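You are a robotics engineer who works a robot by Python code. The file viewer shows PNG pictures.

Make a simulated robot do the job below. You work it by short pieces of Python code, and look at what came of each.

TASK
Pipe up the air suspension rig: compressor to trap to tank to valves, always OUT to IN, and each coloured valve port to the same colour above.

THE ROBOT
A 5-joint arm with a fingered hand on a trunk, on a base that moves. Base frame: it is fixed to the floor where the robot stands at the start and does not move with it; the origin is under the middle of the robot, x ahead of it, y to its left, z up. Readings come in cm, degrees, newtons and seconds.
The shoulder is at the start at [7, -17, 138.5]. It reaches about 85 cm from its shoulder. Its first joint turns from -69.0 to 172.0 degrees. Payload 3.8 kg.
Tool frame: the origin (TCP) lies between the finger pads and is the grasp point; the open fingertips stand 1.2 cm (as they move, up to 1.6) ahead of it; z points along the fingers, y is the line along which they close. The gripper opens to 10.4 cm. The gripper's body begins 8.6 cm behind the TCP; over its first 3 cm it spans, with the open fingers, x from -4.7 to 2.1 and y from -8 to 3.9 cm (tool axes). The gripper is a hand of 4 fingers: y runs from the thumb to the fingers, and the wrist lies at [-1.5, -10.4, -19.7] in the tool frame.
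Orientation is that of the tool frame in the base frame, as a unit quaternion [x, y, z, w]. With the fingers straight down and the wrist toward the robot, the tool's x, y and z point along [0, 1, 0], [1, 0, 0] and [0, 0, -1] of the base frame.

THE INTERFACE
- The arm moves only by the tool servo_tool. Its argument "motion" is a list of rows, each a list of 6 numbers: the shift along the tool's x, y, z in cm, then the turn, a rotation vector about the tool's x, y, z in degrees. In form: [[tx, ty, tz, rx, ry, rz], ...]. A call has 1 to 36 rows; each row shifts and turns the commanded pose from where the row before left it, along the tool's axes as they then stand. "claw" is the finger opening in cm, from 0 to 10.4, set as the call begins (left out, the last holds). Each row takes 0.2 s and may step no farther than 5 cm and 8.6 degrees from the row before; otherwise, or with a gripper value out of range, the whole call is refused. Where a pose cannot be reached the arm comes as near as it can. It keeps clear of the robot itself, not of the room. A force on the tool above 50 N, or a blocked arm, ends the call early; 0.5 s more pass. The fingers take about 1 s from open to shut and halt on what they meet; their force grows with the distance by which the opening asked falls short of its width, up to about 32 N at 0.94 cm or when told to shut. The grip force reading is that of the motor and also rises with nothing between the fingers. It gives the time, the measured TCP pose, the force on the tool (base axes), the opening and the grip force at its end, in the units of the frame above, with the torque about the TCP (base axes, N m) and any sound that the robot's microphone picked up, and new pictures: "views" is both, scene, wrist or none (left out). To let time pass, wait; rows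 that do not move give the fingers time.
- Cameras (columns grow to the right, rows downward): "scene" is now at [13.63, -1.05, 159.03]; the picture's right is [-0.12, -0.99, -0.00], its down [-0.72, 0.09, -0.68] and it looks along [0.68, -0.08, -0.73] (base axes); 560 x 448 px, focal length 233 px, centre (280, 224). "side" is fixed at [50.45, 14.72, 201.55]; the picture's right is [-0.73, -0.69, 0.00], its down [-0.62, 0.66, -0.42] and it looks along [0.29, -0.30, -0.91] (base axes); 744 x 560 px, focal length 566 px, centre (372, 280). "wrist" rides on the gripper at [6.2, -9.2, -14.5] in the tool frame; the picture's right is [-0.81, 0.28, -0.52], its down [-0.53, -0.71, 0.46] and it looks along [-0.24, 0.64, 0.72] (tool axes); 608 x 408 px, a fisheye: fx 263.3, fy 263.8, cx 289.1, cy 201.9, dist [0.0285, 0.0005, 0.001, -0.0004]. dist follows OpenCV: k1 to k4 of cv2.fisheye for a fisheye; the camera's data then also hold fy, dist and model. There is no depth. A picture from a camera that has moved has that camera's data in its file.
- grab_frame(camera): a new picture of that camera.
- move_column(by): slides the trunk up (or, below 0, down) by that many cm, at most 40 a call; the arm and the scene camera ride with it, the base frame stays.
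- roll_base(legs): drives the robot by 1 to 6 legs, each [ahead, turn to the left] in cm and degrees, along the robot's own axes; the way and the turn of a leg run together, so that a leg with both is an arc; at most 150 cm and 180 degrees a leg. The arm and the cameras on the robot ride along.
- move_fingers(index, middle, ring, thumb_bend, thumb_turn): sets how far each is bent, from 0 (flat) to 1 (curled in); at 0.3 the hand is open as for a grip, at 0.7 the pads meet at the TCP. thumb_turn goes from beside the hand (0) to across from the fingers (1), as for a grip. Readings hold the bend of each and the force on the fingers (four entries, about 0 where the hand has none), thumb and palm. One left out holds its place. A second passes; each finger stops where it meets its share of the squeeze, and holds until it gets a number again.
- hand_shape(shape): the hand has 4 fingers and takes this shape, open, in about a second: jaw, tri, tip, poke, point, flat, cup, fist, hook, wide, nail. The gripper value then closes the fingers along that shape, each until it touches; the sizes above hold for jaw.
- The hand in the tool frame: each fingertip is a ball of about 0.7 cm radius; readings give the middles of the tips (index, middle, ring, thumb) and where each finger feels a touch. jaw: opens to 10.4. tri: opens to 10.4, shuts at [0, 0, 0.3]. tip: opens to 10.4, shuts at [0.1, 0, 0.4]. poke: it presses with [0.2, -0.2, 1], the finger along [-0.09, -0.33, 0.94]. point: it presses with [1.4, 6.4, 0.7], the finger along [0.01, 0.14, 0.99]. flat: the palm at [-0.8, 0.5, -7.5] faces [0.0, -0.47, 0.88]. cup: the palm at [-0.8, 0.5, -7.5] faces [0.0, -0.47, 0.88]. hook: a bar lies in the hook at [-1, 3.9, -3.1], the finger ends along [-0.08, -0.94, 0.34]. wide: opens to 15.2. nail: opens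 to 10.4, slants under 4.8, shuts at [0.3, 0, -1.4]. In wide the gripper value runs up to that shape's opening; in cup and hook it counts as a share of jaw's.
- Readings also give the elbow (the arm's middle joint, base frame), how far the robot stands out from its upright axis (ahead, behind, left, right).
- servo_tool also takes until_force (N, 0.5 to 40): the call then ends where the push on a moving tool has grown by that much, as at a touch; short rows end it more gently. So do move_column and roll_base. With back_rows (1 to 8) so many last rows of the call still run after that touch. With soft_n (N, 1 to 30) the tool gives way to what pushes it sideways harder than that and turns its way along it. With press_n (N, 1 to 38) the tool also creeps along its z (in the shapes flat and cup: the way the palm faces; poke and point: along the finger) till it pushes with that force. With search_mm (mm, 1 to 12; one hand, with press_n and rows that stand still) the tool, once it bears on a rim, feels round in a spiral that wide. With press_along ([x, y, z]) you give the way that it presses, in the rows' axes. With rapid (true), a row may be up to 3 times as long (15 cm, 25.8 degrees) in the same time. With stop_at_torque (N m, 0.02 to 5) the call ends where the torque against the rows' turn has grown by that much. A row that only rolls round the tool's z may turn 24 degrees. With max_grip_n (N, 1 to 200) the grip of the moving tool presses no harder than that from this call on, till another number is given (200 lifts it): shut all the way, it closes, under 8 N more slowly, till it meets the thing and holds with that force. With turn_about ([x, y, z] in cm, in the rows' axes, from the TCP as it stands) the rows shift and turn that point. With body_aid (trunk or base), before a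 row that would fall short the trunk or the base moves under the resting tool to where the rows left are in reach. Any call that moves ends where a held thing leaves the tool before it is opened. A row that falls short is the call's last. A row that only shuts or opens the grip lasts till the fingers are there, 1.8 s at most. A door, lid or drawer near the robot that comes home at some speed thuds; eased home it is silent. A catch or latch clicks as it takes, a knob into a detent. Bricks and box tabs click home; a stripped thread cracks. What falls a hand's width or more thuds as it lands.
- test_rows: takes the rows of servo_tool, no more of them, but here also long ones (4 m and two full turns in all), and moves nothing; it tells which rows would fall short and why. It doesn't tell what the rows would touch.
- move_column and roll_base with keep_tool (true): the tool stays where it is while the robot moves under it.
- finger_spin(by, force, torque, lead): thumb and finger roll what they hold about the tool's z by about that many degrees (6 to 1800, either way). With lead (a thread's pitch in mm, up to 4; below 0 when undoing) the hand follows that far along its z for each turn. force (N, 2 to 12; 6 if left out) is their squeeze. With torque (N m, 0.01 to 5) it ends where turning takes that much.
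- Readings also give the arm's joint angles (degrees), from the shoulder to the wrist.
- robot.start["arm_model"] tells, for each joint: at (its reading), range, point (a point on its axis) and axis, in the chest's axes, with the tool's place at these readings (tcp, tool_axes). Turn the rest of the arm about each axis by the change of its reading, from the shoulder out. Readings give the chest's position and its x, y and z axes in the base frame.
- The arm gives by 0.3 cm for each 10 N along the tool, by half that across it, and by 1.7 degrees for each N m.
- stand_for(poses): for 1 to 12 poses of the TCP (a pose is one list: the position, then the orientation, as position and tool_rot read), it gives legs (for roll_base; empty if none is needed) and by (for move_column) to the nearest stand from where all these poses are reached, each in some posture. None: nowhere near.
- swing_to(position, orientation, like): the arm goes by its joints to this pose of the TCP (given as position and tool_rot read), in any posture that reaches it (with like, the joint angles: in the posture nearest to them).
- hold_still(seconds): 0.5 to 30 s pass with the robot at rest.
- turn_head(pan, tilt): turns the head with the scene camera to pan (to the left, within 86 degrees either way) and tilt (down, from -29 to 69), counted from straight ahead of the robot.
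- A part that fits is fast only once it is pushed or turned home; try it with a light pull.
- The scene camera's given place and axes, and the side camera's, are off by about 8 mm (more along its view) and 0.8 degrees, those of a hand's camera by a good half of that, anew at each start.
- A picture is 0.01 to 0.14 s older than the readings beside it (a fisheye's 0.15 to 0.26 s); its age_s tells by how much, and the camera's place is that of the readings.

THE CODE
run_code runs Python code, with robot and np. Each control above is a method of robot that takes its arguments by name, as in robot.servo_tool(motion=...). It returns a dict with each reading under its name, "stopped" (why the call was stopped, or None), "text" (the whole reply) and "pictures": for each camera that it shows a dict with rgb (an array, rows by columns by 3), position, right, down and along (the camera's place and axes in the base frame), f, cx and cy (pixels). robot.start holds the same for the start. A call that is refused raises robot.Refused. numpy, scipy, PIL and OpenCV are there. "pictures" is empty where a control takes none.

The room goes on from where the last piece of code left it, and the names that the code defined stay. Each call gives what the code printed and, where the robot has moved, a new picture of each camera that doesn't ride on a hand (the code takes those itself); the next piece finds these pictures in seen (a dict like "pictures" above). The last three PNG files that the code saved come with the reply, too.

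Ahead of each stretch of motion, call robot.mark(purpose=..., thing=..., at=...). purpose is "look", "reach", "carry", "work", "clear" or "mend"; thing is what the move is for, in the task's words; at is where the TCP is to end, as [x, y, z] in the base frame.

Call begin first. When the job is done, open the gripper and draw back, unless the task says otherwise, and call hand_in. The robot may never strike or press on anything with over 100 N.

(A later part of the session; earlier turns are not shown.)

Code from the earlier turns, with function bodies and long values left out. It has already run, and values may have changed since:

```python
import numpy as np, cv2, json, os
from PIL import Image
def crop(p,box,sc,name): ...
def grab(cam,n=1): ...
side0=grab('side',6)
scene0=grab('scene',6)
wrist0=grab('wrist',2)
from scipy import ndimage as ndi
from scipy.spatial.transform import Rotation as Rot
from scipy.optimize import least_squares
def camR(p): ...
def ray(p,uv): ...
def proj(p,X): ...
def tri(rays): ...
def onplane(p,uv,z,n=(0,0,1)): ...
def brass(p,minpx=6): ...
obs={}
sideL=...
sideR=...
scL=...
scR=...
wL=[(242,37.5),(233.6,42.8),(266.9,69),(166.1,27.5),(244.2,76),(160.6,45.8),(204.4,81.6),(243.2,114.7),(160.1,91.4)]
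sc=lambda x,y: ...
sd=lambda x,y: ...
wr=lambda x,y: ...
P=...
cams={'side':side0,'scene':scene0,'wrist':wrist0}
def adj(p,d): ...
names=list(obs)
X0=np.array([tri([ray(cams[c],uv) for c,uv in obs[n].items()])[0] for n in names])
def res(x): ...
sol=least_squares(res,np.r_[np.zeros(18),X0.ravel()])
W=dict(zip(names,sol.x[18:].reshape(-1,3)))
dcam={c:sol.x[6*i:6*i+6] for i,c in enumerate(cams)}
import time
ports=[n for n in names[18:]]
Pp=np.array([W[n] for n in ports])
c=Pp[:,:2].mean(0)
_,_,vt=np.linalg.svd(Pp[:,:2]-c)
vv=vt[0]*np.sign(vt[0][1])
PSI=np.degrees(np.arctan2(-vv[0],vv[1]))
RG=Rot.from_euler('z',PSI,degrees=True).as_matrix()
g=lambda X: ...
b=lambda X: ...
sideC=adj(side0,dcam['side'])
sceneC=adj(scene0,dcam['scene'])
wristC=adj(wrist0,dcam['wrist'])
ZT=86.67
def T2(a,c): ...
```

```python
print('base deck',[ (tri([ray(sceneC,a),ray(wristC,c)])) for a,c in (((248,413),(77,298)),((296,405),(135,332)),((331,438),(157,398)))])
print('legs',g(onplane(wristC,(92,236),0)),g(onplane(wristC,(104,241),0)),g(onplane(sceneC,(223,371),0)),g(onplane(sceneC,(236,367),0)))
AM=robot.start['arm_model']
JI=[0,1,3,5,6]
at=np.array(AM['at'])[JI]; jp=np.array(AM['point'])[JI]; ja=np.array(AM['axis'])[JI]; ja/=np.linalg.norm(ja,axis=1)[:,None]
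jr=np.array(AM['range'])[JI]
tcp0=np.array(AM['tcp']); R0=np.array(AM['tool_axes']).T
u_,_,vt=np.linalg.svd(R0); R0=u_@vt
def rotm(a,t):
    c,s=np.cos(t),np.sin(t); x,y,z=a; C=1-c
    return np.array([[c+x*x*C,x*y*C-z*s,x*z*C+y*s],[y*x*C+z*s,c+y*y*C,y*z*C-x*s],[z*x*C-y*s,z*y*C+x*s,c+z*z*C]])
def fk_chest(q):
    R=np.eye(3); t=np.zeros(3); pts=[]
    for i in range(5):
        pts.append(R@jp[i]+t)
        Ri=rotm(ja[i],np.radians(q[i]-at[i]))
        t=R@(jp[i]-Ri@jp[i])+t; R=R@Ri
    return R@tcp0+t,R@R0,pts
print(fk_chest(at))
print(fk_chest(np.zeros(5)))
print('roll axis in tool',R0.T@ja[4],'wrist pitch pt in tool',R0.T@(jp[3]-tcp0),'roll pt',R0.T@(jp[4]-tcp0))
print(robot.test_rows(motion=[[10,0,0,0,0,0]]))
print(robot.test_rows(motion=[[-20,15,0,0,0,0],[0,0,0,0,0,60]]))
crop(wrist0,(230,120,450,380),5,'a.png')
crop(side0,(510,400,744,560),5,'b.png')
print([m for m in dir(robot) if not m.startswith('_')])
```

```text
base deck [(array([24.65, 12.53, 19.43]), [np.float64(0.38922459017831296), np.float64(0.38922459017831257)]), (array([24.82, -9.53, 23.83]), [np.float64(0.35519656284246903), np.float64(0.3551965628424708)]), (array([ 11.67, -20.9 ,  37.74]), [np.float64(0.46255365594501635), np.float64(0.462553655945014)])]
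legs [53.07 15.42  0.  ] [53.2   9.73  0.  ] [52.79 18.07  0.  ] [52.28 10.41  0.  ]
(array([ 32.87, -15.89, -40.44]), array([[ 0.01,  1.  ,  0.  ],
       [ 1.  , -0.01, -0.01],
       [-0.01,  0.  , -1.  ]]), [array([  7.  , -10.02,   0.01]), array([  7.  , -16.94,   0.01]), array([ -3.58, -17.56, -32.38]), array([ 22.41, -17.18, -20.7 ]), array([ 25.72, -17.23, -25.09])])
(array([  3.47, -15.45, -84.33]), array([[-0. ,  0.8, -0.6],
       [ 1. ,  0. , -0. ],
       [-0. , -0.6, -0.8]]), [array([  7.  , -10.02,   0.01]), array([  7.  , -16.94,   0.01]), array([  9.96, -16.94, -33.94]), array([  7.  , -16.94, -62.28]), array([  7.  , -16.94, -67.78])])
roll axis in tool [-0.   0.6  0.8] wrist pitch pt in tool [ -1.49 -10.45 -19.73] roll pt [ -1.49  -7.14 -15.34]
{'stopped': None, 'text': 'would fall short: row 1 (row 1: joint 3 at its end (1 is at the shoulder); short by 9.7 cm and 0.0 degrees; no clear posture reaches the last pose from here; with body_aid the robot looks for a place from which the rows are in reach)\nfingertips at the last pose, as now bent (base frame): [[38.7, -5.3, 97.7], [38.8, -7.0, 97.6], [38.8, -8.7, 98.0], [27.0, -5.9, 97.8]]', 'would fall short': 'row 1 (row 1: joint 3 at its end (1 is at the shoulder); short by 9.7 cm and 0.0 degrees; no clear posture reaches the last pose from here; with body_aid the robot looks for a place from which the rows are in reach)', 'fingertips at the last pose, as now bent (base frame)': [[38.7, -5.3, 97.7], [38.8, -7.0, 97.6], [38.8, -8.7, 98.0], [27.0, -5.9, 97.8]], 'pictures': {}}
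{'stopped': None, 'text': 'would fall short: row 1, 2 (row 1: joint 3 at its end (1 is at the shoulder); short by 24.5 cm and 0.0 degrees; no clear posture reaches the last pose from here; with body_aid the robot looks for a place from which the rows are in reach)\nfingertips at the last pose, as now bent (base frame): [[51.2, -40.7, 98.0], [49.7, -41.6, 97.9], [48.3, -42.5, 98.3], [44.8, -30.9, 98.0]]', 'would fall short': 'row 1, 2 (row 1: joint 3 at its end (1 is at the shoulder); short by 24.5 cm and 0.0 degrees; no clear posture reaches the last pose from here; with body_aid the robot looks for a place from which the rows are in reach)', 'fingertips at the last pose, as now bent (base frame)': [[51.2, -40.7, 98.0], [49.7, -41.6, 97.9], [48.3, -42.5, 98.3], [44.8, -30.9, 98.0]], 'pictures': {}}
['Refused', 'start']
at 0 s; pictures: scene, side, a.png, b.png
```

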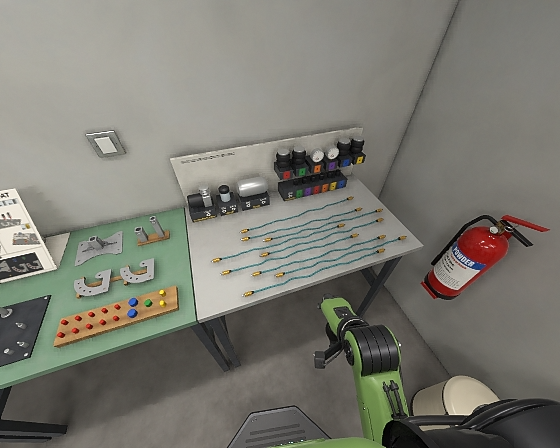

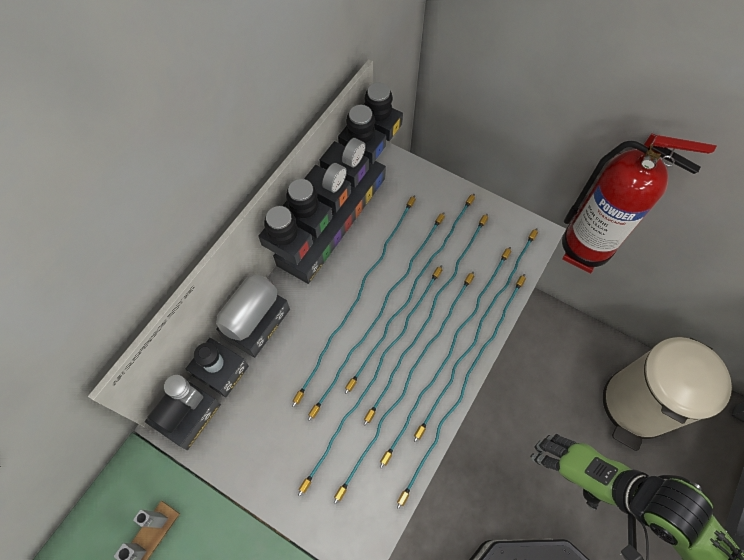

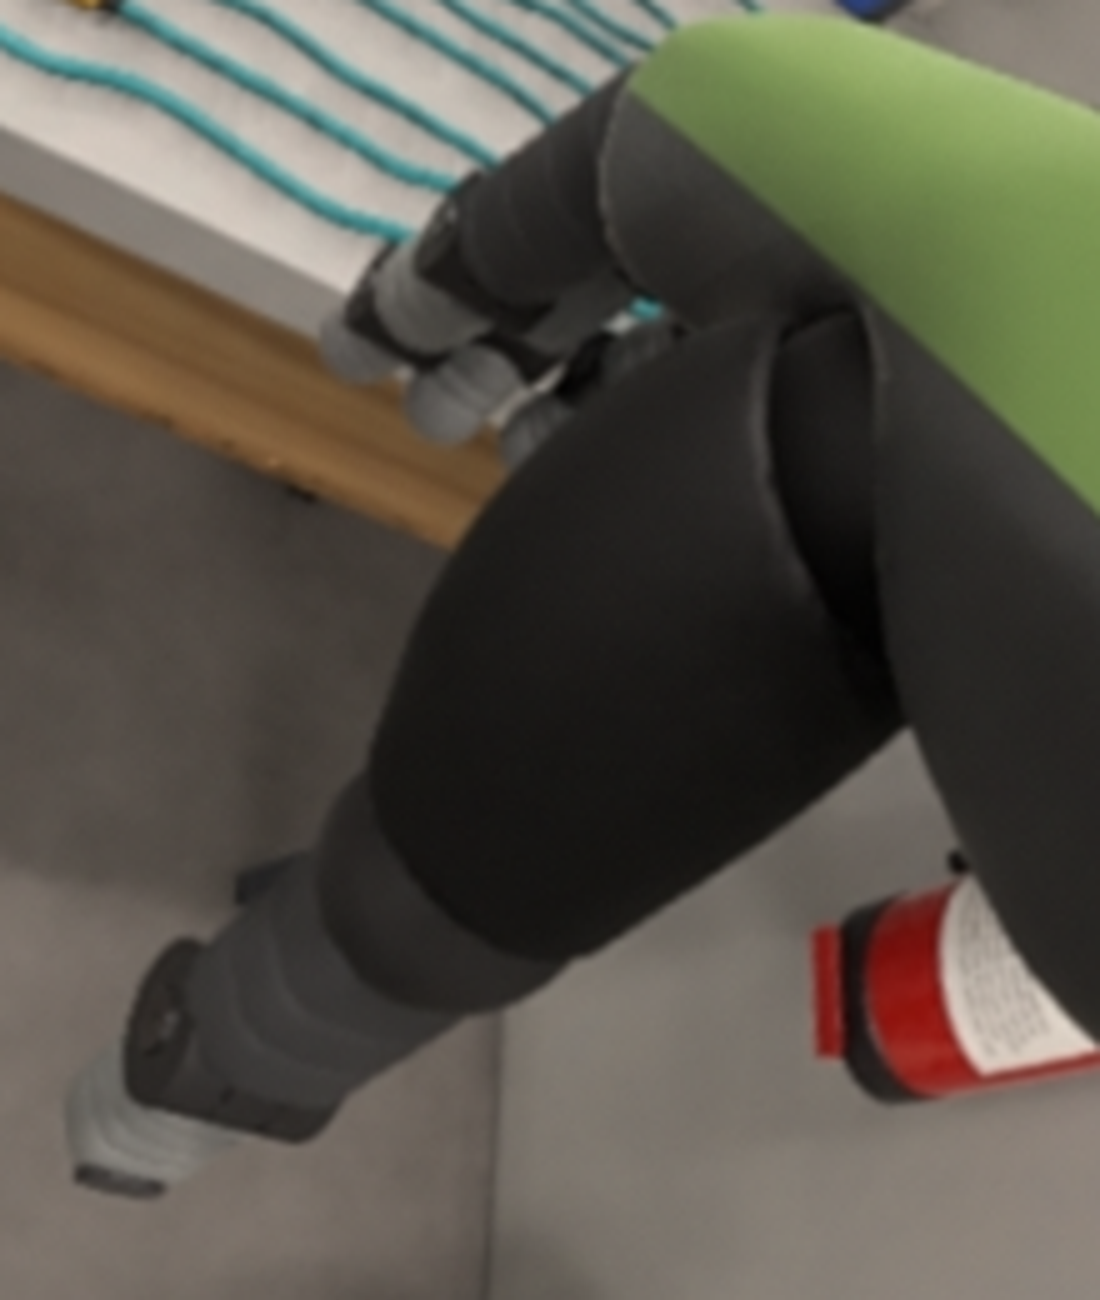

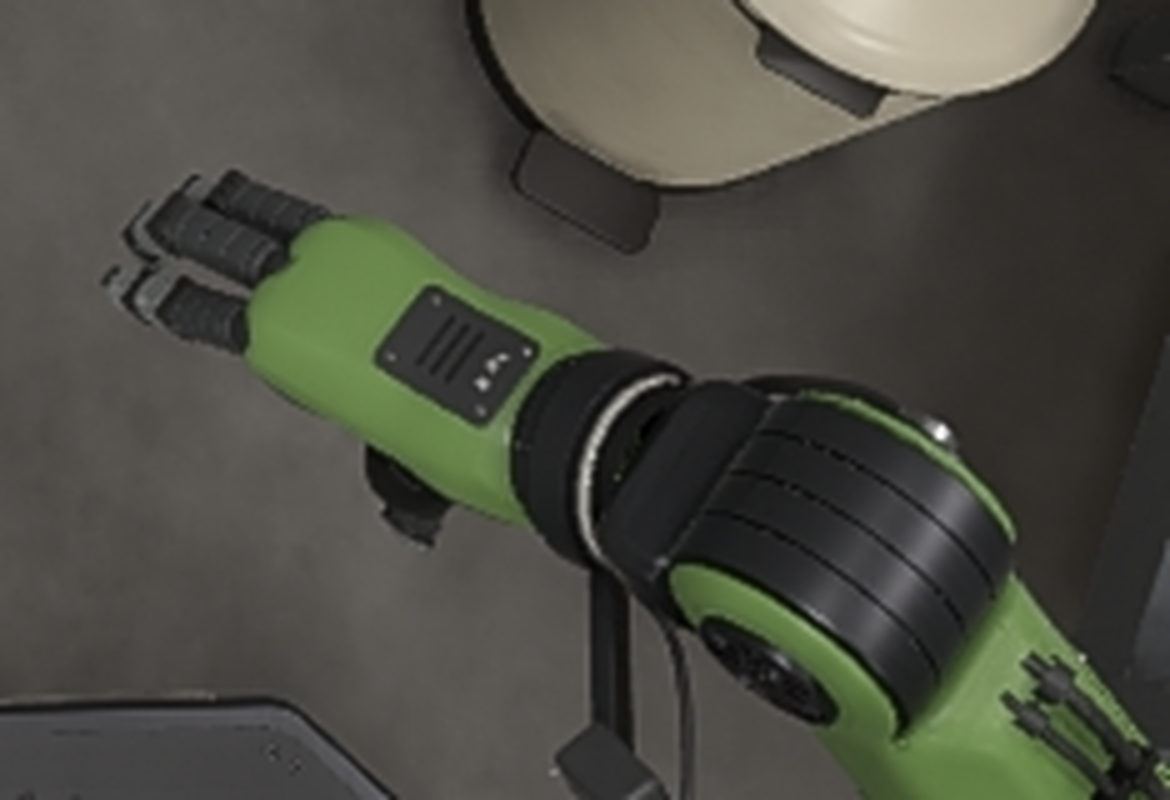

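```python
kin='''
import numpy as np
from scipy.spatial.transform import Rotation as Rot
S0=np.array([7.,-16.97,0.]); EL=np.array([2.97,-33.95]); FA=np.array([-2.97,-28.33])
AT=np.array([0,np.sin(np.radians(37)),np.cos(np.radians(37))]); WT=np.array([-1.49,-10.45,-19.73])
RT0=np.array([[0,AT[2],-AT[1]],[1,0,0],[0,-AT[1],-AT[2]]])
QLO=np.array([-66,-23,2,-115,-172.]); QHI=np.array([170,147,144,115,172.])
def Rx(t):
    t=np.radians(t); c,s=np.cos(t),np.sin(t); o=np.ones_like(c); z=0*o
    return np.moveaxis(np.array([[o,z,z],[z,c,-s],[z,s,c]]),(0,1),(-2,-1))
def Ry(t):
    t=np.radians(t); c,s=np.cos(t),np.sin(t); o=np.ones_like(c); z=0*o
    return np.moveaxis(np.array([[c,z,s],[z,o,z],[-s,z,c]]),(0,1),(-2,-1))
def Rz(t):
    t=np.radians(t); c,s=np.cos(t),np.sin(t); o=np.ones_like(c); z=0*o
    return np.moveaxis(np.array([[c,-s,z],[s,c,z],[z,z,o]]),(0,1),(-2,-1))
def fk(q,B=(0,0,0,0)):
    """B = x,y,heading,chest z. returns tcp,R,elbow,wrist,shoulder"""
    Rb=Rz(B[2]); o=np.array([B[0],B[1],B[3]],float)
    R2=Rb@Ry(-q[0])@Rx(-q[1]); S=o+Rb@S0
    E=S+R2@np.array([EL[0],0,EL[1]]); R4=R2@Ry(-q[2])
    Wp=E+R4@np.array([FA[0],0,FA[1]]); R=R4@Ry(-q[3])@Rz(-q[4])@RT0
    return Wp-R@WT,R,E,Wp,S
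L1=np.linalg.norm(EL); L2=np.linalg.norm(FA); Q40=np.degrees(np.arctan2(EL[0],-EL[1])-np.arctan2(FA[0],-FA[1]))
def ik(P,R,bx,by,bh,bz,branch=0):
    """vectorised; returns q(...,5), residual (deg, roll axis out of the arm plane), ok"""
    Rb=Rz(np.asarray(bh,float)); RbT=np.swapaxes(Rb,-1,-2)
    Wp=P+R@WT
    bx,by,bz=np.broadcast_arrays(bx,by,bz)
    d=Wp-np.stack([bx,by,bz],-1)
    d=(RbT@d[...,None])[...,0]-S0; Rc=RbT@R
    D2=(d**2).sum(-1); c=(D2-L1**2-L2**2)/(2*L1*L2); ok=np.abs(c)<1
    q4=np.degrees(np.arccos(np.clip(c,-1,1)))+Q40; t=np.radians(q4)
    X=EL[0]+FA[0]*np.cos(t)-FA[1]*np.sin(t); Z=EL[1]+FA[0]*np.sin(t)+FA[1]*np.cos(t)
    s2=d[...,1]/Z; ok&=np.abs(s2)<1
    q2=np.degrees(np.arcsin(np.clip(s2,-1,1)))
    if branch: q2=180-q2
    Z2=Z*np.cos(np.radians(q2))
    q1=np.degrees(np.arctan2(d[...,0],-d[...,2])-np.arctan2(X,-Z2)); q1=(q1+130)%360-130
    R4=Ry(-q1)@Rx(-q2)@Ry(-q4)
    M=np.swapaxes(R4,-1,-2)@Rc@RT0.T
    a=-M[...,:,2]
    res=np.degrees(np.arcsin(np.clip(a[...,1],-1,1)))
    q6=np.degrees(np.arctan2(a[...,0],-a[...,2]))
    N=Ry(q6)@M
    q7=-np.degrees(np.arctan2(N[...,1,0]-N[...,0,1],N[...,0,0]+N[...,1,1]))
    q=np.stack([q1,q2,q4,q6,q7],-1)
    return q,res,ok
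def margin(q): return np.minimum(q-QLO,QHI-q).min(-1)
def toolR(yaw,s,beta,gam):
    """plug points along yaw (deg, horizontal); s=+1 tip toward tool +x; beta lean; gam>0: finger side low"""
    p=np.array([np.cos(np.radians(yaw)),np.sin(np.radians(yaw)),0]); d=np.array([0,0,-1.])
    y=np.cross(d,s*p); gm=np.radians(gam); be=np.radians(beta)
    y2=y*np.cos(gm)+d*np.sin(gm); d2=d*np.cos(gm)-y*np.sin(gm)
    z=p*np.sin(be)+d2*np.cos(be); x=np.cross(y2,z)
    return np.array([x,y2,z]).T
'''
open('kin.py','w').write(kin); exec(kin)
print(fk(at)[:2]); print(tcp0,R0)
for i in range(3):
    q=np.random.uniform([-20,-20,30,-100,-150],[100,80,130,100,150]); P_,R_,*_=fk(q,(3,4,20,120)); print(q,ik(P_,R_,3,4,20,120), fk(q)[0]-fk_chest(q)[0])
G={n:g(W[n]) for n in names}
zs=np.arange(90,148.1,1.0)
def sols(P,R,B,mm=4):
    out=[]
    for br in (0,1):
        q,r,ok=ik(P,R,B[0],B[1],B[2],zs,br); ok=ok&(margin(q)>mm)
        for i in np.nonzero(ok[:-1]&ok[1:]&(r[:-1]*r[1:]<=0))[0]:
            out.append((zs[i],q[i],abs(r[i+1]-r[i])))
    return out
def rng(P,R,u,v,hs=np.arange(-80,81,2)):
    o=[]
    for h in hs:
        s_=sols(P,R,(u,v,h))
        s_=[x for x in s_ if fk(x[1],(u,v,h,x[0]))[2][2]>ZT+9]
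        if s_:o.append(h)
    if not o: return '-'
    o=np.array(o); sp=np.split(o,np.nonzero(np.diff(o)>2)[0]+1)
    return ' '.join(f'{a[0]}..{a[-1]}' for a in sp)
for (u,v) in ((27,-10),(27,-25),(15,-20)):
    print('BASE',u,v)
    for n in ('L1','L4','L5','L9'): print(n,rng(G[n],toolR(90,1,28,0),u,v))
    for n in ('R1','R4','R5','R9'): print(n,rng(G[n],toolR(-90,-1,28,0),u,v))
    for n in ('cOUT','kIN','vIN','lB','uR','uY'):
        print(n,' s+:',[rng(G[n]-[1.5,0,0],toolR(0,1,28,gm),u,v) for gm in (0,20,40,55)],' s-:',[rng(G[n]-[1.5,0,0],toolR(0,-1,28,gm),u,v) for gm in (0,20,40,55)])
```

```text
(array([ 32.87, -15.92, -40.46]), array([[ 0.01,  1.  ,  0.  ],
       [ 1.  , -0.01, -0.01],
       [-0.01,  0.  , -1.  ]]))
[ 32.87 -15.89 -40.44] [[ 0.01  1.    0.  ]
 [ 1.   -0.01 -0.01]
 [-0.01  0.   -1.  ]]
[56.58  1.86 33.9  13.69 25.61] (array([56.58,  1.86, 33.9 , 13.69, 25.61]), np.float64(1.2909818618126947e-15), np.True_) [-0.01 -0.04 -0.01]
[  80.04    1.47   78.07  -99.87 -124.42] (array([  80.04,    1.47,   78.07,  -99.87, -124.42]), np.float64(-7.124558359008591e-15), np.True_) [-0.   -0.03 -0.01]
[ 7.36 37.4  91.15 77.73 37.17] (array([ 7.36, 37.4 , 91.15, 77.73, 37.17]), np.float64(-1.5972537173560826e-14), np.True_) [-0.01 -0.04 -0.01]
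BASE 27 -10
L1 28..34 40..46
L4 20..24
L5 30..34
L9 32..38
R1 -28..-26 26..40 62..80
R4 -12..10
R5 -22..-6 4..10 60..64
R9 -32..-22 -16..-16
cOUT  s+: ['72..76', '56..64', '38..44', '18..20']  s-: ['40..56 62..76', '10..18', '44..50', '58..64']
kIN  s+: ['54..64', '36..46', '14..16', '-14..-8 66..76']  s-: ['24..36 46..46 50..64', '28..40 68..74', '22..24', '38..46']
vIN  s+: ['26..48', '10..20', '-20..-18', '6..16 58..76']  s-: ['12..24 34..64 78..80', '10..32 50..50 56..68', '-10..-10', '12..20']
lB  s+: ['2..26', '-18..-18 72..80', '48..60', '6..10 26..26']  s-: ['-', '8..18 48..50', '64..72', '80..80']
uR  s+: ['30..36', '12..14', '-14..-14', '8..20']  s-: ['12..28 36..40', '12..28', '-', '14..16']
uY  s+: ['-4..32 44..76', '-18..34 44..60', '-', '-']  s-: ['-', '-', '18..38 46..52', '-20..36 50..68']
BASE 27 -25
L1 12..24 40..60
L4 -
L5 24..28
L9 -
R1 0..36
R4 -
R5 -24..4
R9 -42..-38
cOUT  s+: ['-', '72..72', '56..62', '42..44']  s-: ['56..74 80..80', '40..40', '60..66', '72..80']
kIN  s+: ['70..74', '54..60', '36..40', '12..16']  s-: ['36..54 62..74', '6..14', '42..46', '54..62']
vIN  s+: ['48..60', '28..40', '6..6', '20..24 64..72']  s-: ['20..34 42..62', '24..42 66..70', '14..16', '32..40']
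lB  s+: ['14..38', '-4..4', '-', '-2..14 52..62 78..80']  s-: ['10..22 36..52 68..68', '2..22 36..36 48..48 52..64', '-32..-28', '-2..4']
uR  s+: ['50..50', '32..34', '-', '22..22']  s-: ['22..36', '26..46', '-', '34..36']
uY  s+: ['6..16', '-12..-12 78..80', '74..80', '-2..10 66..66']  s-: ['14..24 36..40', '2..20 44..44 56..56 72..72', '-', '-10..-10']
BASE 15 -20
L1 50..52 58..64
L4 52..72
L5 46..46
L9 -
R1 -2..16 68..70 74..74
R4 12..40
R5 -22..-6 12..22 78..80
R9 -10..4
cOUT  s+: ['80..80', '64..74', '46..50', '12..12']  s-: ['50..72 80..80', '-', '52..56', '68..72']
kIN  s+: ['62..78', '46..56', '26..28', '-4..-4']  s-: ['38..56 62..80', '42..42', '32..34', '48..56']
vIN  s+: ['40..60', '24..36', '-16..-10', '20..24 76..80']  s-: ['28..42 52..70', '24..36 62..62 72..80', '6..6', '28..34']
lB  s+: ['20..36', '2..4 70..80', '18..18 22..46 56..62', '-']  s-: ['-', '28..36', '18..18 46..52 60..72', '2..6 76..80']
uR  s+: ['42..48', '28..30', '-16..-2', '22..24']  s-: ['28..42 50..62', '26..40', '10..10', '30..32']
uY  s+: ['18..42 52..72', '4..42 54..58', '-', '-']  s-: ['-', '-', '-', '4..48 56..64']
at 0 s; pictures: none, as the robot has not moved
```

```python
us=np.array([17,21,25,29.]); vs=np.arange(-30,1,3.); hs=np.arange(-45,70,3.); zg=np.arange(100,147,2.)
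U,V,H,Z=np.meshgrid(us,vs,hs,zg,indexing='ij')
def elbow_z(q,bz):
    R2=Ry(-q[...,0])@Rx(-q[...,1]); return bz+(R2@np.array([EL[0],0,EL[1]]))[...,2]
def feas(P,Rs,mm=7):
    ok_all=np.ones(U.shape,bool); mn=np.full(U.shape,99.); mx=-mn
    F=np.zeros(U.shape,bool); prev=None
    for R in Rs:
        q,r,ok=ik(P,R,U,V,H,Z)
        ok=ok&(margin(q)>mm)&(elbow_z(q,Z)>ZT+11)&(q[...,2]>22)&(q[...,1]>-13)
        F|=ok&(np.abs(r)<0.7)
        if prev is not None: F|=ok&prev[1]&(r*prev[0]<0)
        prev=(r,ok)
    return F
t=time.time()
FE={}
for i in range(1,10):
    FE[f'L{i}']=feas(G[f'L{i}'],[toolR(90+e,1,30,e*0.4*k) for e,k in ((-6,-1),(0,0),(6,-1))])|feas(G[f'L{i}'],[toolR(90+e,1,30,e*0.4*k) for e,k in ((-6,1),(0,0),(6,1))])
    FE[f'R{i}-']=feas(G[f'R{i}'],[toolR(-90+e,-1,30,e*0.4*k) for e,k in ((-6,-1),(0,0),(6,-1))])|feas(G[f'R{i}'],[toolR(-90+e,-1,30,e*0.4*k) for e,k in ((-6,1),(0,0),(6,1))])
    FE[f'R{i}+']=feas(G[f'R{i}'],[toolR(-90+e,1,30,e*0.4*k) for e,k in ((-6,-1),(0,0),(6,-1))])|feas(G[f'R{i}'],[toolR(-90+e,1,30,e*0.4*k) for e,k in ((-6,1),(0,0),(6,1))])
print(time.time()-t)
for n in ports:
    for s_,c_ in ((1,'+'),(-1,'-')):
        FE[n+c_]=feas(G[n]-[1.5,0,0],[toolR(0,s_,30,gm) for gm in (-8,2,12,22,32,42)])
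print(time.time()-t)
def show(keys,iu):
    A=sum(FE[k].any(-1).astype(int) for k in keys)
    print('u',us[iu],keys); print('      '+''.join(f'{int(h):4d}' for h in hs[::2]))
    for j,v in enumerate(vs): print(f'{v:5.0f} '+' '.join(f'{x}' if x else '.' for x in A[iu,j]))
for iu in (1,3):
    show([f'L{i}' for i in range(1,10)],iu); show([f'R{i}-' for i in range(1,10)],iu); show([f'R{i}+' for i in range(1,10)],iu)
```

```text
11.271971464157104
26.076290369033813
u 21.0 ['L1', 'L2', 'L3', 'L4', 'L5', 'L6', 'L7', 'L8', 'L9']
       -45 -39 -33 -27 -21 -15  -9  -3   3   9  15  21  27  33  39  45  51  57  63  69
  -30 . . . . . . . . . . . . . . . . . . . . 1 2 3 4 4 5 5 5 5 4 4 4 4 4 3 2 2 2 3
  -27 . . . . . . . . . . . . . . . . . . . . 1 3 3 3 5 5 6 6 5 5 4 4 4 4 2 2 2 3 2
  -24 . . . . . . . . . . . . . . . . . . . 1 2 3 3 4 4 5 6 6 6 5 4 4 3 3 2 3 2 2 1
  -21 . . . . . . . . . . . . . . . . . . . 1 1 1 1 1 4 5 5 7 6 6 5 5 4 4 3 3 2 1 1
  -18 . . . . . . . . . . . . . . . . . . . . . . 1 1 3 5 6 8 8 7 5 5 4 3 3 2 2 1 .
  -15 . . . . . . . . . . . . . . . . . . . . . . . 2 4 5 6 7 8 6 6 5 3 3 3 2 1 . .
  -12 . . . . . . . . . . . . . . . . . . . . . . 1 3 5 6 7 7 8 7 6 5 3 3 2 1 . . .
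   -9 . . . . . . . . . . . . . . . . . . . . . 1 3 3 6 7 7 7 7 8 6 4 3 3 1 . . . .
   -6 . . . . . . . . . . . . . . . . . . . . . 2 3 3 7 7 7 8 8 7 5 3 3 1 . . . . .
   -3 . . . . . . . . . . . . . . . . . . . . 1 1 2 4 6 7 8 8 8 6 5 3 3 1 . . . . .
    0 . . . . . . . . . . . . . . . . . . 1 1 1 2 4 5 5 7 8 8 8 5 4 3 2 1 . . . . .
u 21.0 ['R1-', 'R2-', 'R3-', 'R4-', 'R5-', 'R6-', 'R7-', 'R8-', 'R9-']
       -45 -39 -33 -27 -21 -15  -9  -3   3   9  15  21  27  33  39  45  51  57  63  69
  -30 . 1 1 1 1 1 1 1 1 1 2 2 3 3 3 3 2 2 4 4 4 4 4 4 4 3 4 3 3 3 3 3 3 1 2 1 1 1 1
  -27 1 1 1 2 3 1 2 2 3 3 3 3 3 4 4 4 4 4 4 4 4 4 4 5 4 4 4 3 3 3 3 3 2 1 1 1 1 1 1
  -24 1 3 4 5 5 5 5 4 4 4 4 4 4 4 5 6 5 5 5 4 4 5 5 4 4 4 3 3 3 3 3 2 1 1 1 1 1 1 1
  -21 1 4 5 5 5 5 5 5 5 5 5 6 7 6 6 6 5 5 5 6 5 5 6 4 4 4 3 3 3 3 2 1 1 1 1 1 1 1 1
  -18 5 5 5 5 4 4 4 4 6 6 7 7 7 7 6 7 6 6 6 6 6 6 5 4 4 4 3 3 2 2 1 1 1 1 1 1 1 1 1
  -15 4 4 4 5 5 5 5 5 6 6 6 7 8 8 7 6 7 5 6 6 6 5 4 4 4 4 4 2 2 2 1 1 1 1 1 1 1 1 1
  -12 4 5 6 6 6 7 7 7 7 6 5 5 5 7 8 7 7 5 5 5 6 5 4 4 4 4 3 3 3 1 1 1 1 1 1 1 . 1 .
   -9 4 6 7 7 7 7 4 4 4 5 6 6 6 7 6 6 6 6 4 4 5 4 4 3 3 2 3 3 3 3 1 1 1 1 1 1 1 . .
   -6 6 5 5 5 4 4 4 4 4 5 5 5 5 6 5 4 4 4 4 3 3 3 4 4 4 3 3 3 3 3 2 2 1 1 1 . . . .
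   -3 3 4 3 3 3 4 4 4 4 3 3 4 3 4 4 5 4 4 5 5 4 4 4 4 4 4 4 3 3 2 2 1 1 . . . . . .
    0 3 3 3 3 3 3 3 3 3 3 2 2 3 3 5 5 4 4 4 5 3 3 4 4 3 4 3 2 2 2 1 . . . . . . . .
u 21.0 ['R1+', 'R2+', 'R3+', 'R4+', 'R5+', 'R6+', 'R7+', 'R8+', 'R9+']
       -45 -39 -33 -27 -21 -15  -9  -3   3   9  15  21  27  33  39  45  51  57  63  69
  -30 . . . . . . . . . . . . . . . . . . . . . . . 1 . . . . . . . . . . . . . . .
  -27 . . . . . . . . . . . . . . . . . . . . . . 1 . . . . . . . . . . . . . . . .
  -24 . . . . . . . . . . . . . . . . . . . . . . 1 . . . . . . . . . . . . . . . .
  -21 . . . . . . . . . . . . . . . . . . . . . . 1 . . . . . . . . . . . . . . . .
  -18 . . . . . . . . . . . . . . . . . . . . . 1 . . . . . . . . . . . . . . . . .
  -15 . . . . . . . . . . . . . . . . . . . . . . 1 . . . . . . . . . . . . . . . .
  -12 . . . . . . . . . . . . . . . . . . . . 1 1 . . . . . . . . . . . . . . . . .
   -9 . . . . . . . . . . . . . . . . . . 1 . 1 . 1 1 . . . . . . . . . . . . . . .
   -6 . . . . . . . . . . . . . . 1 1 . 1 1 1 1 1 . 1 . . . . . . . . . . . . . . .
   -3 . . . . . . . . . . . . . . 1 1 1 1 1 1 1 . 1 . . . . . . . . . . . . . . . .
    0 . . . . . . . . . . . . . . 1 2 2 1 1 1 1 . . . . . . . . . . . . . . . . . .
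u 29.0 ['L1', 'L2', 'L3', 'L4', 'L5', 'L6', 'L7', 'L8', 'L9']
       -45 -39 -33 -27 -21 -15  -9  -3   3   9  15  21  27  33  39  45  51  57  63  69
  -30 . . . . . . . . . . . . . . . . . . . . . . 1 2 2 3 4 4 4 3 3 3 3 2 2 2 2 2 1
  -27 . . . . . . . . . . . . . . . . . . . . . . 2 3 3 4 4 4 5 5 3 3 2 2 2 2 1 . .
  -24 . . . . . . . . . . . . . . . . . . . . . 1 2 4 4 4 5 5 5 5 3 3 2 2 2 . . . .
  -21 . . . . . . . . . . . . . . . . . . . . 1 2 2 3 4 5 5 5 6 4 3 2 2 2 1 . . . .
  -18 . . . . . . . . . . . . . . . . . . . . . 1 1 1 3 5 6 6 6 5 3 2 2 1 . . . . .
  -15 . . . . . . . . . . . . . . . . . . . . . . . . 3 5 7 8 6 4 3 2 2 1 . . . . .
  -12 . . . . . . . . . . . . . . . . . . . . . . . 1 5 5 7 8 7 6 4 2 1 . . . . . .
   -9 . . . . . . . . . . . . . . . . . . . . . . 1 4 6 7 8 9 8 6 3 3 1 . . . . . .
   -6 . . . . . . . . . . . . . . . . . . . . . 2 4 6 6 8 9 8 8 4 3 1 . . . . . . .
   -3 . . . . . . . . . . . . . . . . . . . . 1 3 4 5 8 9 9 8 6 4 3 1 . . . . . . .
    0 . . . . . . . . . . . . . . . . . . . 1 3 4 5 6 9 9 8 8 5 4 2 . . . . . . . .
u 29.0 ['R1-', 'R2-', 'R3-', 'R4-', 'R5-', 'R6-', 'R7-', 'R8-', 'R9-']
       -45 -39 -33 -27 -21 -15  -9  -3   3   9  15  21  27  33  39  45  51  57  63  69
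  -30 1 1 2 4 5 5 5 3 3 3 3 2 2 2 2 2 2 4 4 4 3 3 2 2 2 2 2 1 1 1 1 1 1 . . . . . .
  -27 1 3 5 5 5 5 5 4 4 3 3 2 2 2 2 3 4 4 3 3 3 2 2 2 2 1 1 1 1 1 1 1 . . . . . . .
  -24 3 4 5 5 5 5 5 5 4 4 4 4 3 4 4 4 4 4 3 3 3 2 2 2 1 1 1 1 1 1 1 1 . . . . . . .
  -21 4 4 4 4 6 5 5 6 6 5 6 6 5 4 4 4 4 4 3 3 3 2 2 2 1 1 1 1 1 1 1 . . . . . . . .
  -18 4 5 5 6 6 6 5 6 7 7 6 6 6 4 4 4 4 5 3 3 3 2 3 2 1 1 1 1 1 1 . . . . . . . . .
  -15 5 6 6 7 7 7 7 7 6 7 6 6 6 5 6 5 5 5 4 4 4 2 2 1 1 1 1 1 1 . . . . . . . . . .
  -12 4 5 6 5 5 5 4 4 5 6 7 6 7 7 6 5 6 5 4 4 4 3 2 1 1 1 1 1 1 . . . . . . . . . .
   -9 3 3 4 4 4 4 4 5 5 6 7 7 6 6 7 5 5 5 5 4 3 3 3 1 1 1 1 1 1 1 . . . . . . . . .
   -6 4 4 4 4 4 4 4 4 5 4 6 6 4 4 5 4 3 4 4 4 2 2 3 2 2 2 1 1 1 1 1 1 . . . . . . .
   -3 4 4 4 4 4 3 3 3 4 3 4 5 5 4 5 4 3 3 4 3 4 3 3 3 3 2 1 1 1 1 1 1 . . . . . . .
    0 4 4 3 2 2 2 2 1 1 3 3 5 5 5 5 5 4 4 4 3 3 3 4 4 3 2 2 1 1 1 1 1 . . . . . . .
u 29.0 ['R1+', 'R2+', 'R3+', 'R4+', 'R5+', 'R6+', 'R7+', 'R8+', 'R9+']
       -45 -39 -33 -27 -21 -15  -9  -3   3   9  15  21  27  33  39  45  51  57  63  69
  -30 . . . . . . . . . . . . . . . . . . . . . . . . . . . . . . . . . . . . . . .
  -27 . . . . . . . . . . . . . . . . . . . . . . . . . . . . . . . . . . . . . . .
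  -24 . . . . . . . . . . . . . . . . . . . . . . . . . . . . . . . . . . . . . . .
  -21 . . . . . . . . . . . . . . . . . . . . . . . . . . . . . . . . . . . . . . .
  -18 . . . . . . . . . . . . . . . . . . . . . . . . . . . . . . . . . . . . . . .
  -15 . . . . . . . . . . . . . . . . . . . . . . . . . . . . . . . . . . . . . . .
  -12 . . . . . . . . . . . . . . . . . . . . . . . . . . . . . . . . . . . . . . .
   -9 . . . . . . . . . . . . . . . . . 1 1 . . . . . . . . . . . . . . . . . . . .
   -6 . . . . . . . . . . . . 1 1 1 . . 2 1 . 1 . . . . . . . . . . . . . . . . . .
   -3 . . . . . . . . . . . . 1 1 1 1 1 2 1 2 1 . 1 . . . . . . . . . . . . . . . .
    0 . . . . . . . . . . . 1 1 2 2 1 2 1 2 2 1 . . 1 . . . . . . . . . . . . . . .
at 0 s; pictures: none, as the robot has not moved
```

```python
def table(iu,jv,keys):
    print('u',us[iu],'v',vs[jv]); print('       '+''.join(f'{int(h):4d}' for h in hs[::2]))
    for k in keys: print(f'{k:7s}  '+' '.join('#' if x else '.' for x in FE[k][iu,jv].any(-1)))
keys=[f'L{i}' for i in range(1,10)]+[n+'+' for n in ports]+[f'R{i}-' for i in range(1,10)]+[n+'-' for n in ports]
table(2,5,keys); table(2,7,keys)
```

```text
. # # # # # # # # # # # # # # # # # # # # # # # # # # # . . . . . .
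lO+      . . . . . # # # # # # # # # # # # # # # # # # # # # # # # # # . . . . . . . .
lY+      . . . # # # # # # # # # # # # # # # # # # # # # # # # # # # # # . . . . . . .
lB+      . . . . . # # # # # # # # # # # # # # # # # # # # # # # # # # # # . . . . . .
uR+      . . . . . . . . . . . . # # # # # # # # # # # # # # # # # # # . . . . . . . .
uG+      . . . . . . . . # # # # # # # # # # # # # # # # # # # # # . . . . . . . . . .
uO+      . . . . . . # # # # # # # # # # # # # # # # # # # # # . . . . . . . . . . . .
uP+      . . . . # # # # # # # # # # # # # # # # # # # # # . . . . . . . . . . . . . .
uB+      . . . . . # # # # # # # # # # # # # # # # # # # . . . . . . . . . . . . . . .
uY+      . . . . . . . . # # # # # # # # # # # # # # # . # . . . . . . . . . . . . . .
R1-      . . . . . . # # # # # # # # # # # # # # # # # # # # # # # # # # # # . . . . .
R2-      . # # # # # # # # # # # # # # # # # # # # # # # # # . . . . . . . . . . . . .
R3-      # # # # # # # # # # . . . . . # # # # # # # # # . . . . . . . . . . . . . . .
R4-      . . . . . . . . . . . . . . . # # # # # # # # # . . . . . . . . . . . . . . .
R5-      # # # # # # # # # # # # # # # # # # # # . . . . . . . . . . . . . . . . . . .
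R6-      . . . # # # # # # # # # # # # # # # . . . . . . . . . . . . . . . . . . . . .
R7-      # # # # # # # # # # # # # # # . . . . . . . . . . . . . . . . . . . . . . . .
R8-      . . . . . . . . . . . # # # # . . . . . . . . . . . . . . . . . . . . . . . .
R9-      # # # # # # # # # # # # . . . . . . . . . . . . . . . . . . . . . . . . . . .
cOUT-    . . . . . . . . . . . . . . . . . . . . . # # # # # # # # # # # # # # . . # #
tIN-     . . . . . . . . . . . . . . . . . . . # # # # # # # # # # # # # . . # # # # #
tOUT-    . . . . . . . . . . . . . . . . . . . # # # # # # # # # # # . . . # # # # # #
kIN-     . . . . . . . . . . . . . . . . . # # # # # # # # # # . . . . . # # # # # # #
kOUT-    . . . . . . . . . . . . . . # # # # # # # # # # . . . . . # . # # # # # # # #
vIN-     . . . . . . . . . . . # # # # # # . . . . . . . . . # . . . . . # # # # # # .
lG-      . . . . . . . . . . # # # # . . . . . . . . . . . . . . # # # # # # . # . # .
lP-      . . . . . . . . # # # # . . . . . . . . . . . . . # . # # . # # # # # . # # #
lR-      . . . . . . . # # # . . . . . . . . . . . . . . . . . . # # # # # . . . . . #
lO-      . . . . . . # . . . . . . . . . . . . . . . . . . . . . . # # . . . . . . . .
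lY-      . . . . . . . . . . . . . . . . . . . . . . . . . . . . . . . . . . . . . . .
lB-      . . . . . . . . . . . . . . . . . . . . . . . . . . . . . . . . . . . . . . .
uR-      . . . . . . . . . . . # # # # # # . . . . . . . . . . # . . . . . . . . . . .
uG-      . . . . . . . . . . # # # # . . . . . . . . . . . . . # # . . . . . . . . . .
uO-      . . . . . . . # # # . . . . . . . . . . . . . . . . . . . # # . . . . . . . .
uP-      . . . . . . . . . . . . . . . . . . . . . . . . . . . . # . # # . . . . . . .
uB-      . . . . . . . . . . . . . . . . . . . . . . . . . . . . . . . . . . . . . . .
uY-      . . . . . . . . . . . . . . . . . . . . . . . . . . . . . . . . . . . . . . .
u 25.0 v -9.0
        -45 -39 -33 -27 -21 -15  -9  -3   3   9  15  21  27  33  39  45  51  57  63  69
L1       . . . . . . . . . . . . . . . . . . . . . . . . . . . . # # # # # # . . . . .
L2       . . . . . . . . . . . . . . . . . . . . . . . . . . . # # # # # # . . . . . .
L3       . . . . . . . . . . . . . . . . . . . . . . . # # # # # # # # . . . . . . . .
L4       . . . . . . . . . . . . . . . . . . . . . . # # # # # # # # # # # . . . . . .
L5       . . . . . . . . . . . . . . . . . . . . . . . . # # # # # # . . . . . . . . .
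L6       . . . . . . . . . . . . . . . . . . . . . . # # # # # # # # . . . . . . . . .
L7       . . . . . . . . . . . . . . . . . . . . . . . . # # # # # . . . . . . . . . .
L8       . . . . . . . . . . . . . . . . . . . . . . # # # # # # . . . . . . . . . . .
L9       . . . . . . . . . . . . . . . . . . . . . . . . # # # # # . . . . . . . . . .
cOUT+    . . . . . . . . . . . . . . . . . . . . . . . . . . . # # # # # # # # # # # .
tIN+     . . . . . . . . . . . . . . . . . . . . . . . . # # # # # # # # # # # # # # .
tOUT+    . . . . . . . . . . . . . . . . . . . . . . # # # # # # # # # # # # # # # . #
kIN+     . . . . . . . . . . . . . . . . . . . # # # # # # # # # # # # # # # # # # . .
kOUT+    . . . . . . . . . . . . . . . # # # # # # # # # # # # # # # # # # # # # . . .
vIN+     . . . . . . . # # # # # # # # # # # # # # # # # # # # # # # # # . . . . . . .
lG+      . . . . . . . # # # # # # # # # # # # # # # # # # # # # # # # # . # . . . . .
lP+      . . . . . # # # # # # # # # # # # # # # # # # # # # # # # # # . # . . . . . .
lR+      . . . . # # # # # # # # # # # # # # # # # # # # # # # # # # # . . . . . . . .
lO+      . . . . # # # # # # # # # # # # # # # # # # # # # # # # # # # # . . . . . . .
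lY+      . . . . . . # # # # # # # # # # # # # # # # # # # # # # # # . . . . . . . . .
lB+      . . . . . . . . # # # # # # # # # # # # # # # # # # # # . . . . . . . . . . .
uR+      . . . . . . . . . # # # # # # # # # # # # # # # # # # # # # . . . . . . . . .
uG+      . . . . . . # # # # # # # # # # # # # # # # # # # # # # . . . . . . . . . . .
uO+      . . . . # # # # # # # # # # # # # # # # # # # # # # . . . . . . . . . . . . .
uP+      . . . . . # # # # # # # # # # # # # # # # # # # . . . . . . . . . . . . . . .
uB+      . . . . . . . . # # # # # # # # # # # # # # # . . . . . . . . . . . . . . . .
uY+      . . . . . . . . . . . # # # # # # # # # # # # # # . . . . . . . . . . . . . .
R1-      . # # # # # # # # # # # # # # # # # # # . . . . # # # # # # # # # # . . . . .
R2-      # # # # # # # # # # # # # # # # # # # # # # # # # # . . . . . . . . . . . . .
R3-      # # # # . . . . . . . . . . . . . . . # # # # # # # # . . . . . . . . . . . .
R4-      . . # # # # # # # # # # # # # # # # # # # # # . . . . . . . . . . . . . . . .
R5-      # # # . . . . . . . . . . . . . # # # # # . . . . . . . . . . . . . . . . . .
R6-      # # # # # # # # # # # # # # # # # # . . . . . . . . . . . . . . . . . . . . .
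R7-      # . . . . . . . . . # # # # # # . . . . . . . . . . . . . . . . . . . . . . .
R8-      . . . . . . . . . . . # # # # # # . . . . . . . . . . . . . . . . . . . . . .
R9-      . . . . . . # # # # # # # . . . . . . . . . . . . . . . . . . . . . . . . . .
cOUT-    . . . . . . . . . . . . . . . . . . . # # # # # # # # # # # # # # . . # # # #
tIN-     . . . . . . . . . . . . . . . . . . # # # # # # # # # # # # . . . # # # # # #
tOUT-    . . . . . . . . . . . . . . . . . # # # # # # # # # # # . . . # # # # # # # #
kIN-     . . . . . . . . . . . . . . . # # # # # # # # # . . . . . . # # # # # # # # #
kOUT-    . . . . . . . . . . . . # # # # # # # # # . . . . . . . . . # # # # # # # # #
vIN-     . . . . . . . . . # # # # . . . . . . . . . . . . . . # # . # # # # # # . # #
lG-      . . . . . . . . # # # . . . . . . . . . . . . . . . # # . # # # # # # . # . .
lP-      . . . . . . . # # . . . . . . . . . . . . . . . . . . . # # # . . . . . . # .
lR-      . . . . . . . . . . . . . . . . . . . . . . . . . . . . # . # . . # . . . . #
lO-      . . . . . . . . . . . . . . . . . . . . . . . . . . . . . . . . # # . . . . .
lY-      . . . . . . . . . . . . . . . . . . . . . . . . . . . # # . . . . . . . . . .
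lB-      . . . . . . . . . . . . . . . . . . . . . . . . . . . . . . . . . . . . . . .
uR-      . . . . . . . . . . # # # # . . . . . . . . . . . . . # # . . . . . . . . . .
uG-      . . . . . . . . # # # . . . . . . . . . . . . . . . . . . # . . . . . . . . .
uO-      . . . . . . . . . . . . . . . . . . . . . . . . . . . . . . . . . . . . . . .
uP-      . . . . . . . . . . . . . . . . . . . . . . . . . . . . . . . . # . . . . . .
uB-      . . . . . . . . . . . . . . . . . . . . . . . . . . . . . . . . . . . . . . .
uY-      . . . . . . . . . . . . . . . . . . . . . . . . . . . . . . . . . . . . . . .
at 0 s; pictures: none, as the robot has not moved
```

```python
robot.mark(purpose='reach',thing='left plug of the first hose',at=[float(x) for x in W['L1'].round(1)])
r=robot.hand_shape(shape='tip'); print(r['text'])
last=r
w=grab('wrist',2); sd_=grab('side',3)
crop(w,(200,100,450,400),4,'a.png'); crop(sd_,(510,400,744,560),5,'b.png')
```

```text
time_s: 0.9
position: [32.8, -15.97, 98.0]
tool_rot: [0.709, 0.705, -0.003, 0.002]
force: [0.5, -0.4, 0.9]
wrist_torque: [-0.01, 0.0, 0.0]
grip_width: 10.31
grasp_force: 0.1
shape: tip
bend: [0.31, 0.9, 0.92, 0.3, 0.97]
finger forces: [0.0, 0.1, 0.1, 0.1, 0.1, 0.1]
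fingertips: [[0.02, 5.82, 0.29], [-0.85, -0.33, -4.36], [-2.53, -0.66, -4.98], [0.07, -5.88, 0.17]]
joint angles: [-23.1, 1.0, 0.0, 143.3, 0.0, -83.2, 0.9]
elbow: [-3.58, -17.63, 106.26]
trunk travel left (down, up): [-83.8, 10.2]
robot x, y, heading: [-0.38, -0.06, -0.0]
stands out: [39.6, 27.2, 30.9, 30.9]
chest position: [0.01, -0.02, 138.48]
chest axes: [[1.0, 0.0, 0.0], [0.0, 1.0, 0.0001], [0.0, -0.0001, 1.0]]
head pan, tilt: [-6.8, 46.9]
at 1 s; pictures: scene, side, a.png, b.png
```

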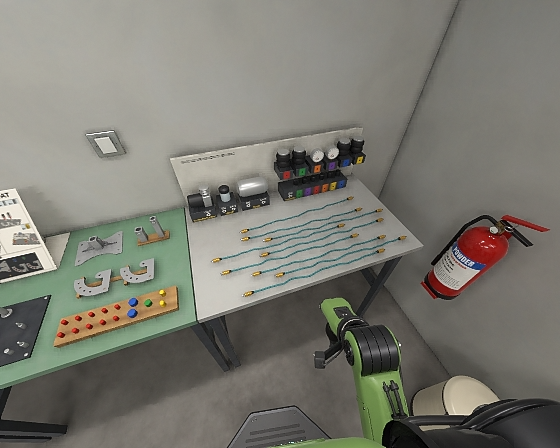

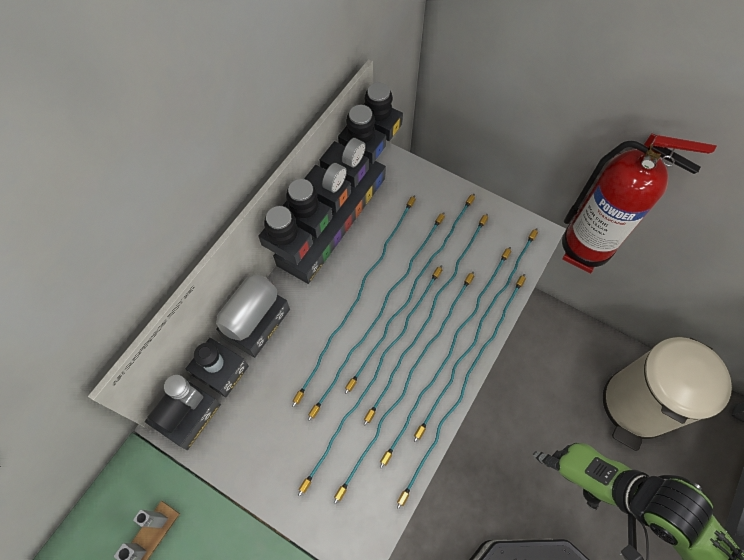

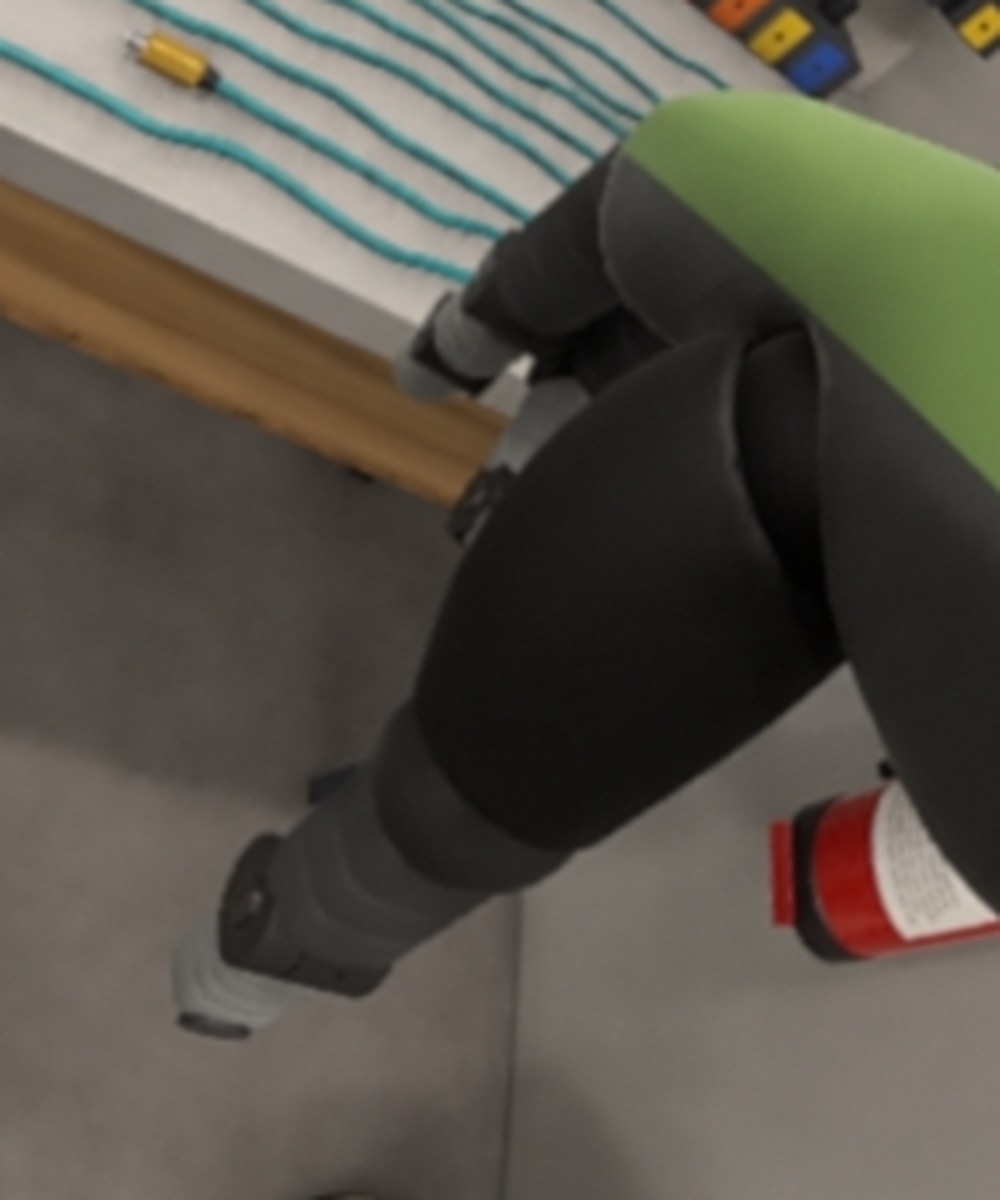

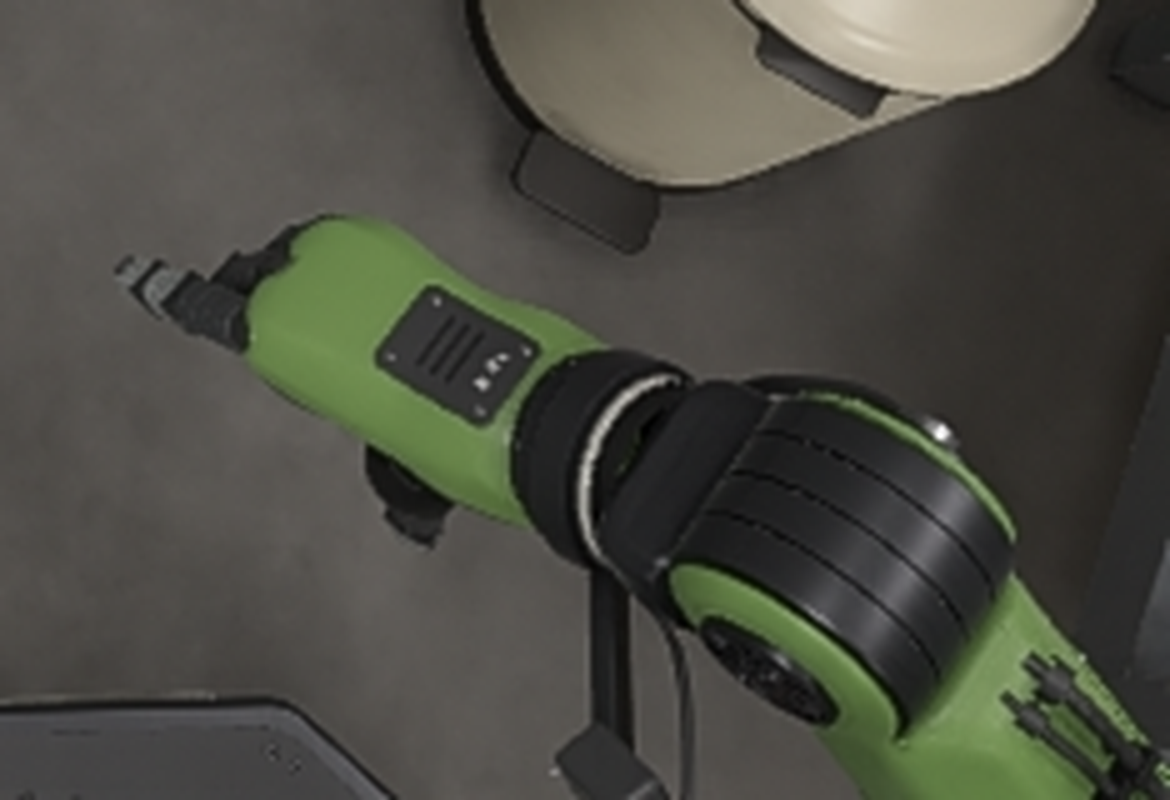

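```python
def pose(r): return np.array(r['position'],float),Rot.from_quat(r['tool_rot']).as_matrix()
p0,R0_=pose(last)
sC=adj(sd_,dcam['side']); wC=adj(w,dcam['wrist'])
def overlay(p,box,sc_,pts,name,rad=None):
    im=Image.fromarray(p['rgb']).crop(box); im=np.array(im.resize((im.width*sc_,im.height*sc_),Image.LANCZOS))
    for i,X in enumerate(pts):
        uv=(proj(p,X)-box[:2])*sc_
        rr=3 if rad is None else int(rad[i]*p['f']/np.linalg.norm(X-p['position'])*sc_)
        cv2.circle(im,(int(round(uv[0])),int(round(uv[1]))),rr,(255,0,0),1,cv2.LINE_AA)
    Image.fromarray(im).save(name)
T=np.array(last['fingertips']+[[1,2.5,-6.5],[.6,4.6,-3.2],[-1.2,2.7,-6.8],[-1.1,2.4,-2.8],[-3.3,2.3,-7.2],[-3.0,2.1,-3.5],[0.1,-5,-2],[.2,-4,-5],[0.3,-2.5,-9],[6.5,-10.2,-15.6],[-1.5,-10.45,-19.73],[0,0,0]])
rad=[.7]*4+[1,.9,1,.9,1,.9,.9,1.1,2,2,5,.1]
overlay(sC,(510,400,744,560),5,p0+T@R0_.T,'b.png',rad); overlay(wC,(200,100,450,400),4,(p0+T@R0_.T)[[0,1,2,3,4,5,6,7,8,9,10,11,12,15]],'a.png',np.array(rad)[[0,1,2,3,4,5,6,7,8,9,10,11,12,15]])
print('deck',[onplane(wristC,c,21.5) for c in ((19,308),(77,298),(135,332),(157,398))],[onplane(sceneC,c,21.5) for c in ((248,413),(296,405),(331,438),(227,447))])
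crop(wrist0,(30,40,170,260),5,'c.png')
```

```text
deck [array([10.14, 26.45, 21.5 ]), array([24.31, 11.84, 21.5 ]), array([25.09, -9.26, 21.5 ]), array([  8.99, -23.98,  21.5 ])] [array([24.81, 12.54, 21.5 ]), array([24.78, -9.94, 21.5 ]), array([ 11.52, -23.06,  21.5 ]), array([14.6 , 21.88, 21.5 ])]
at 1 s; pictures: b.png, a.png, c.png
```

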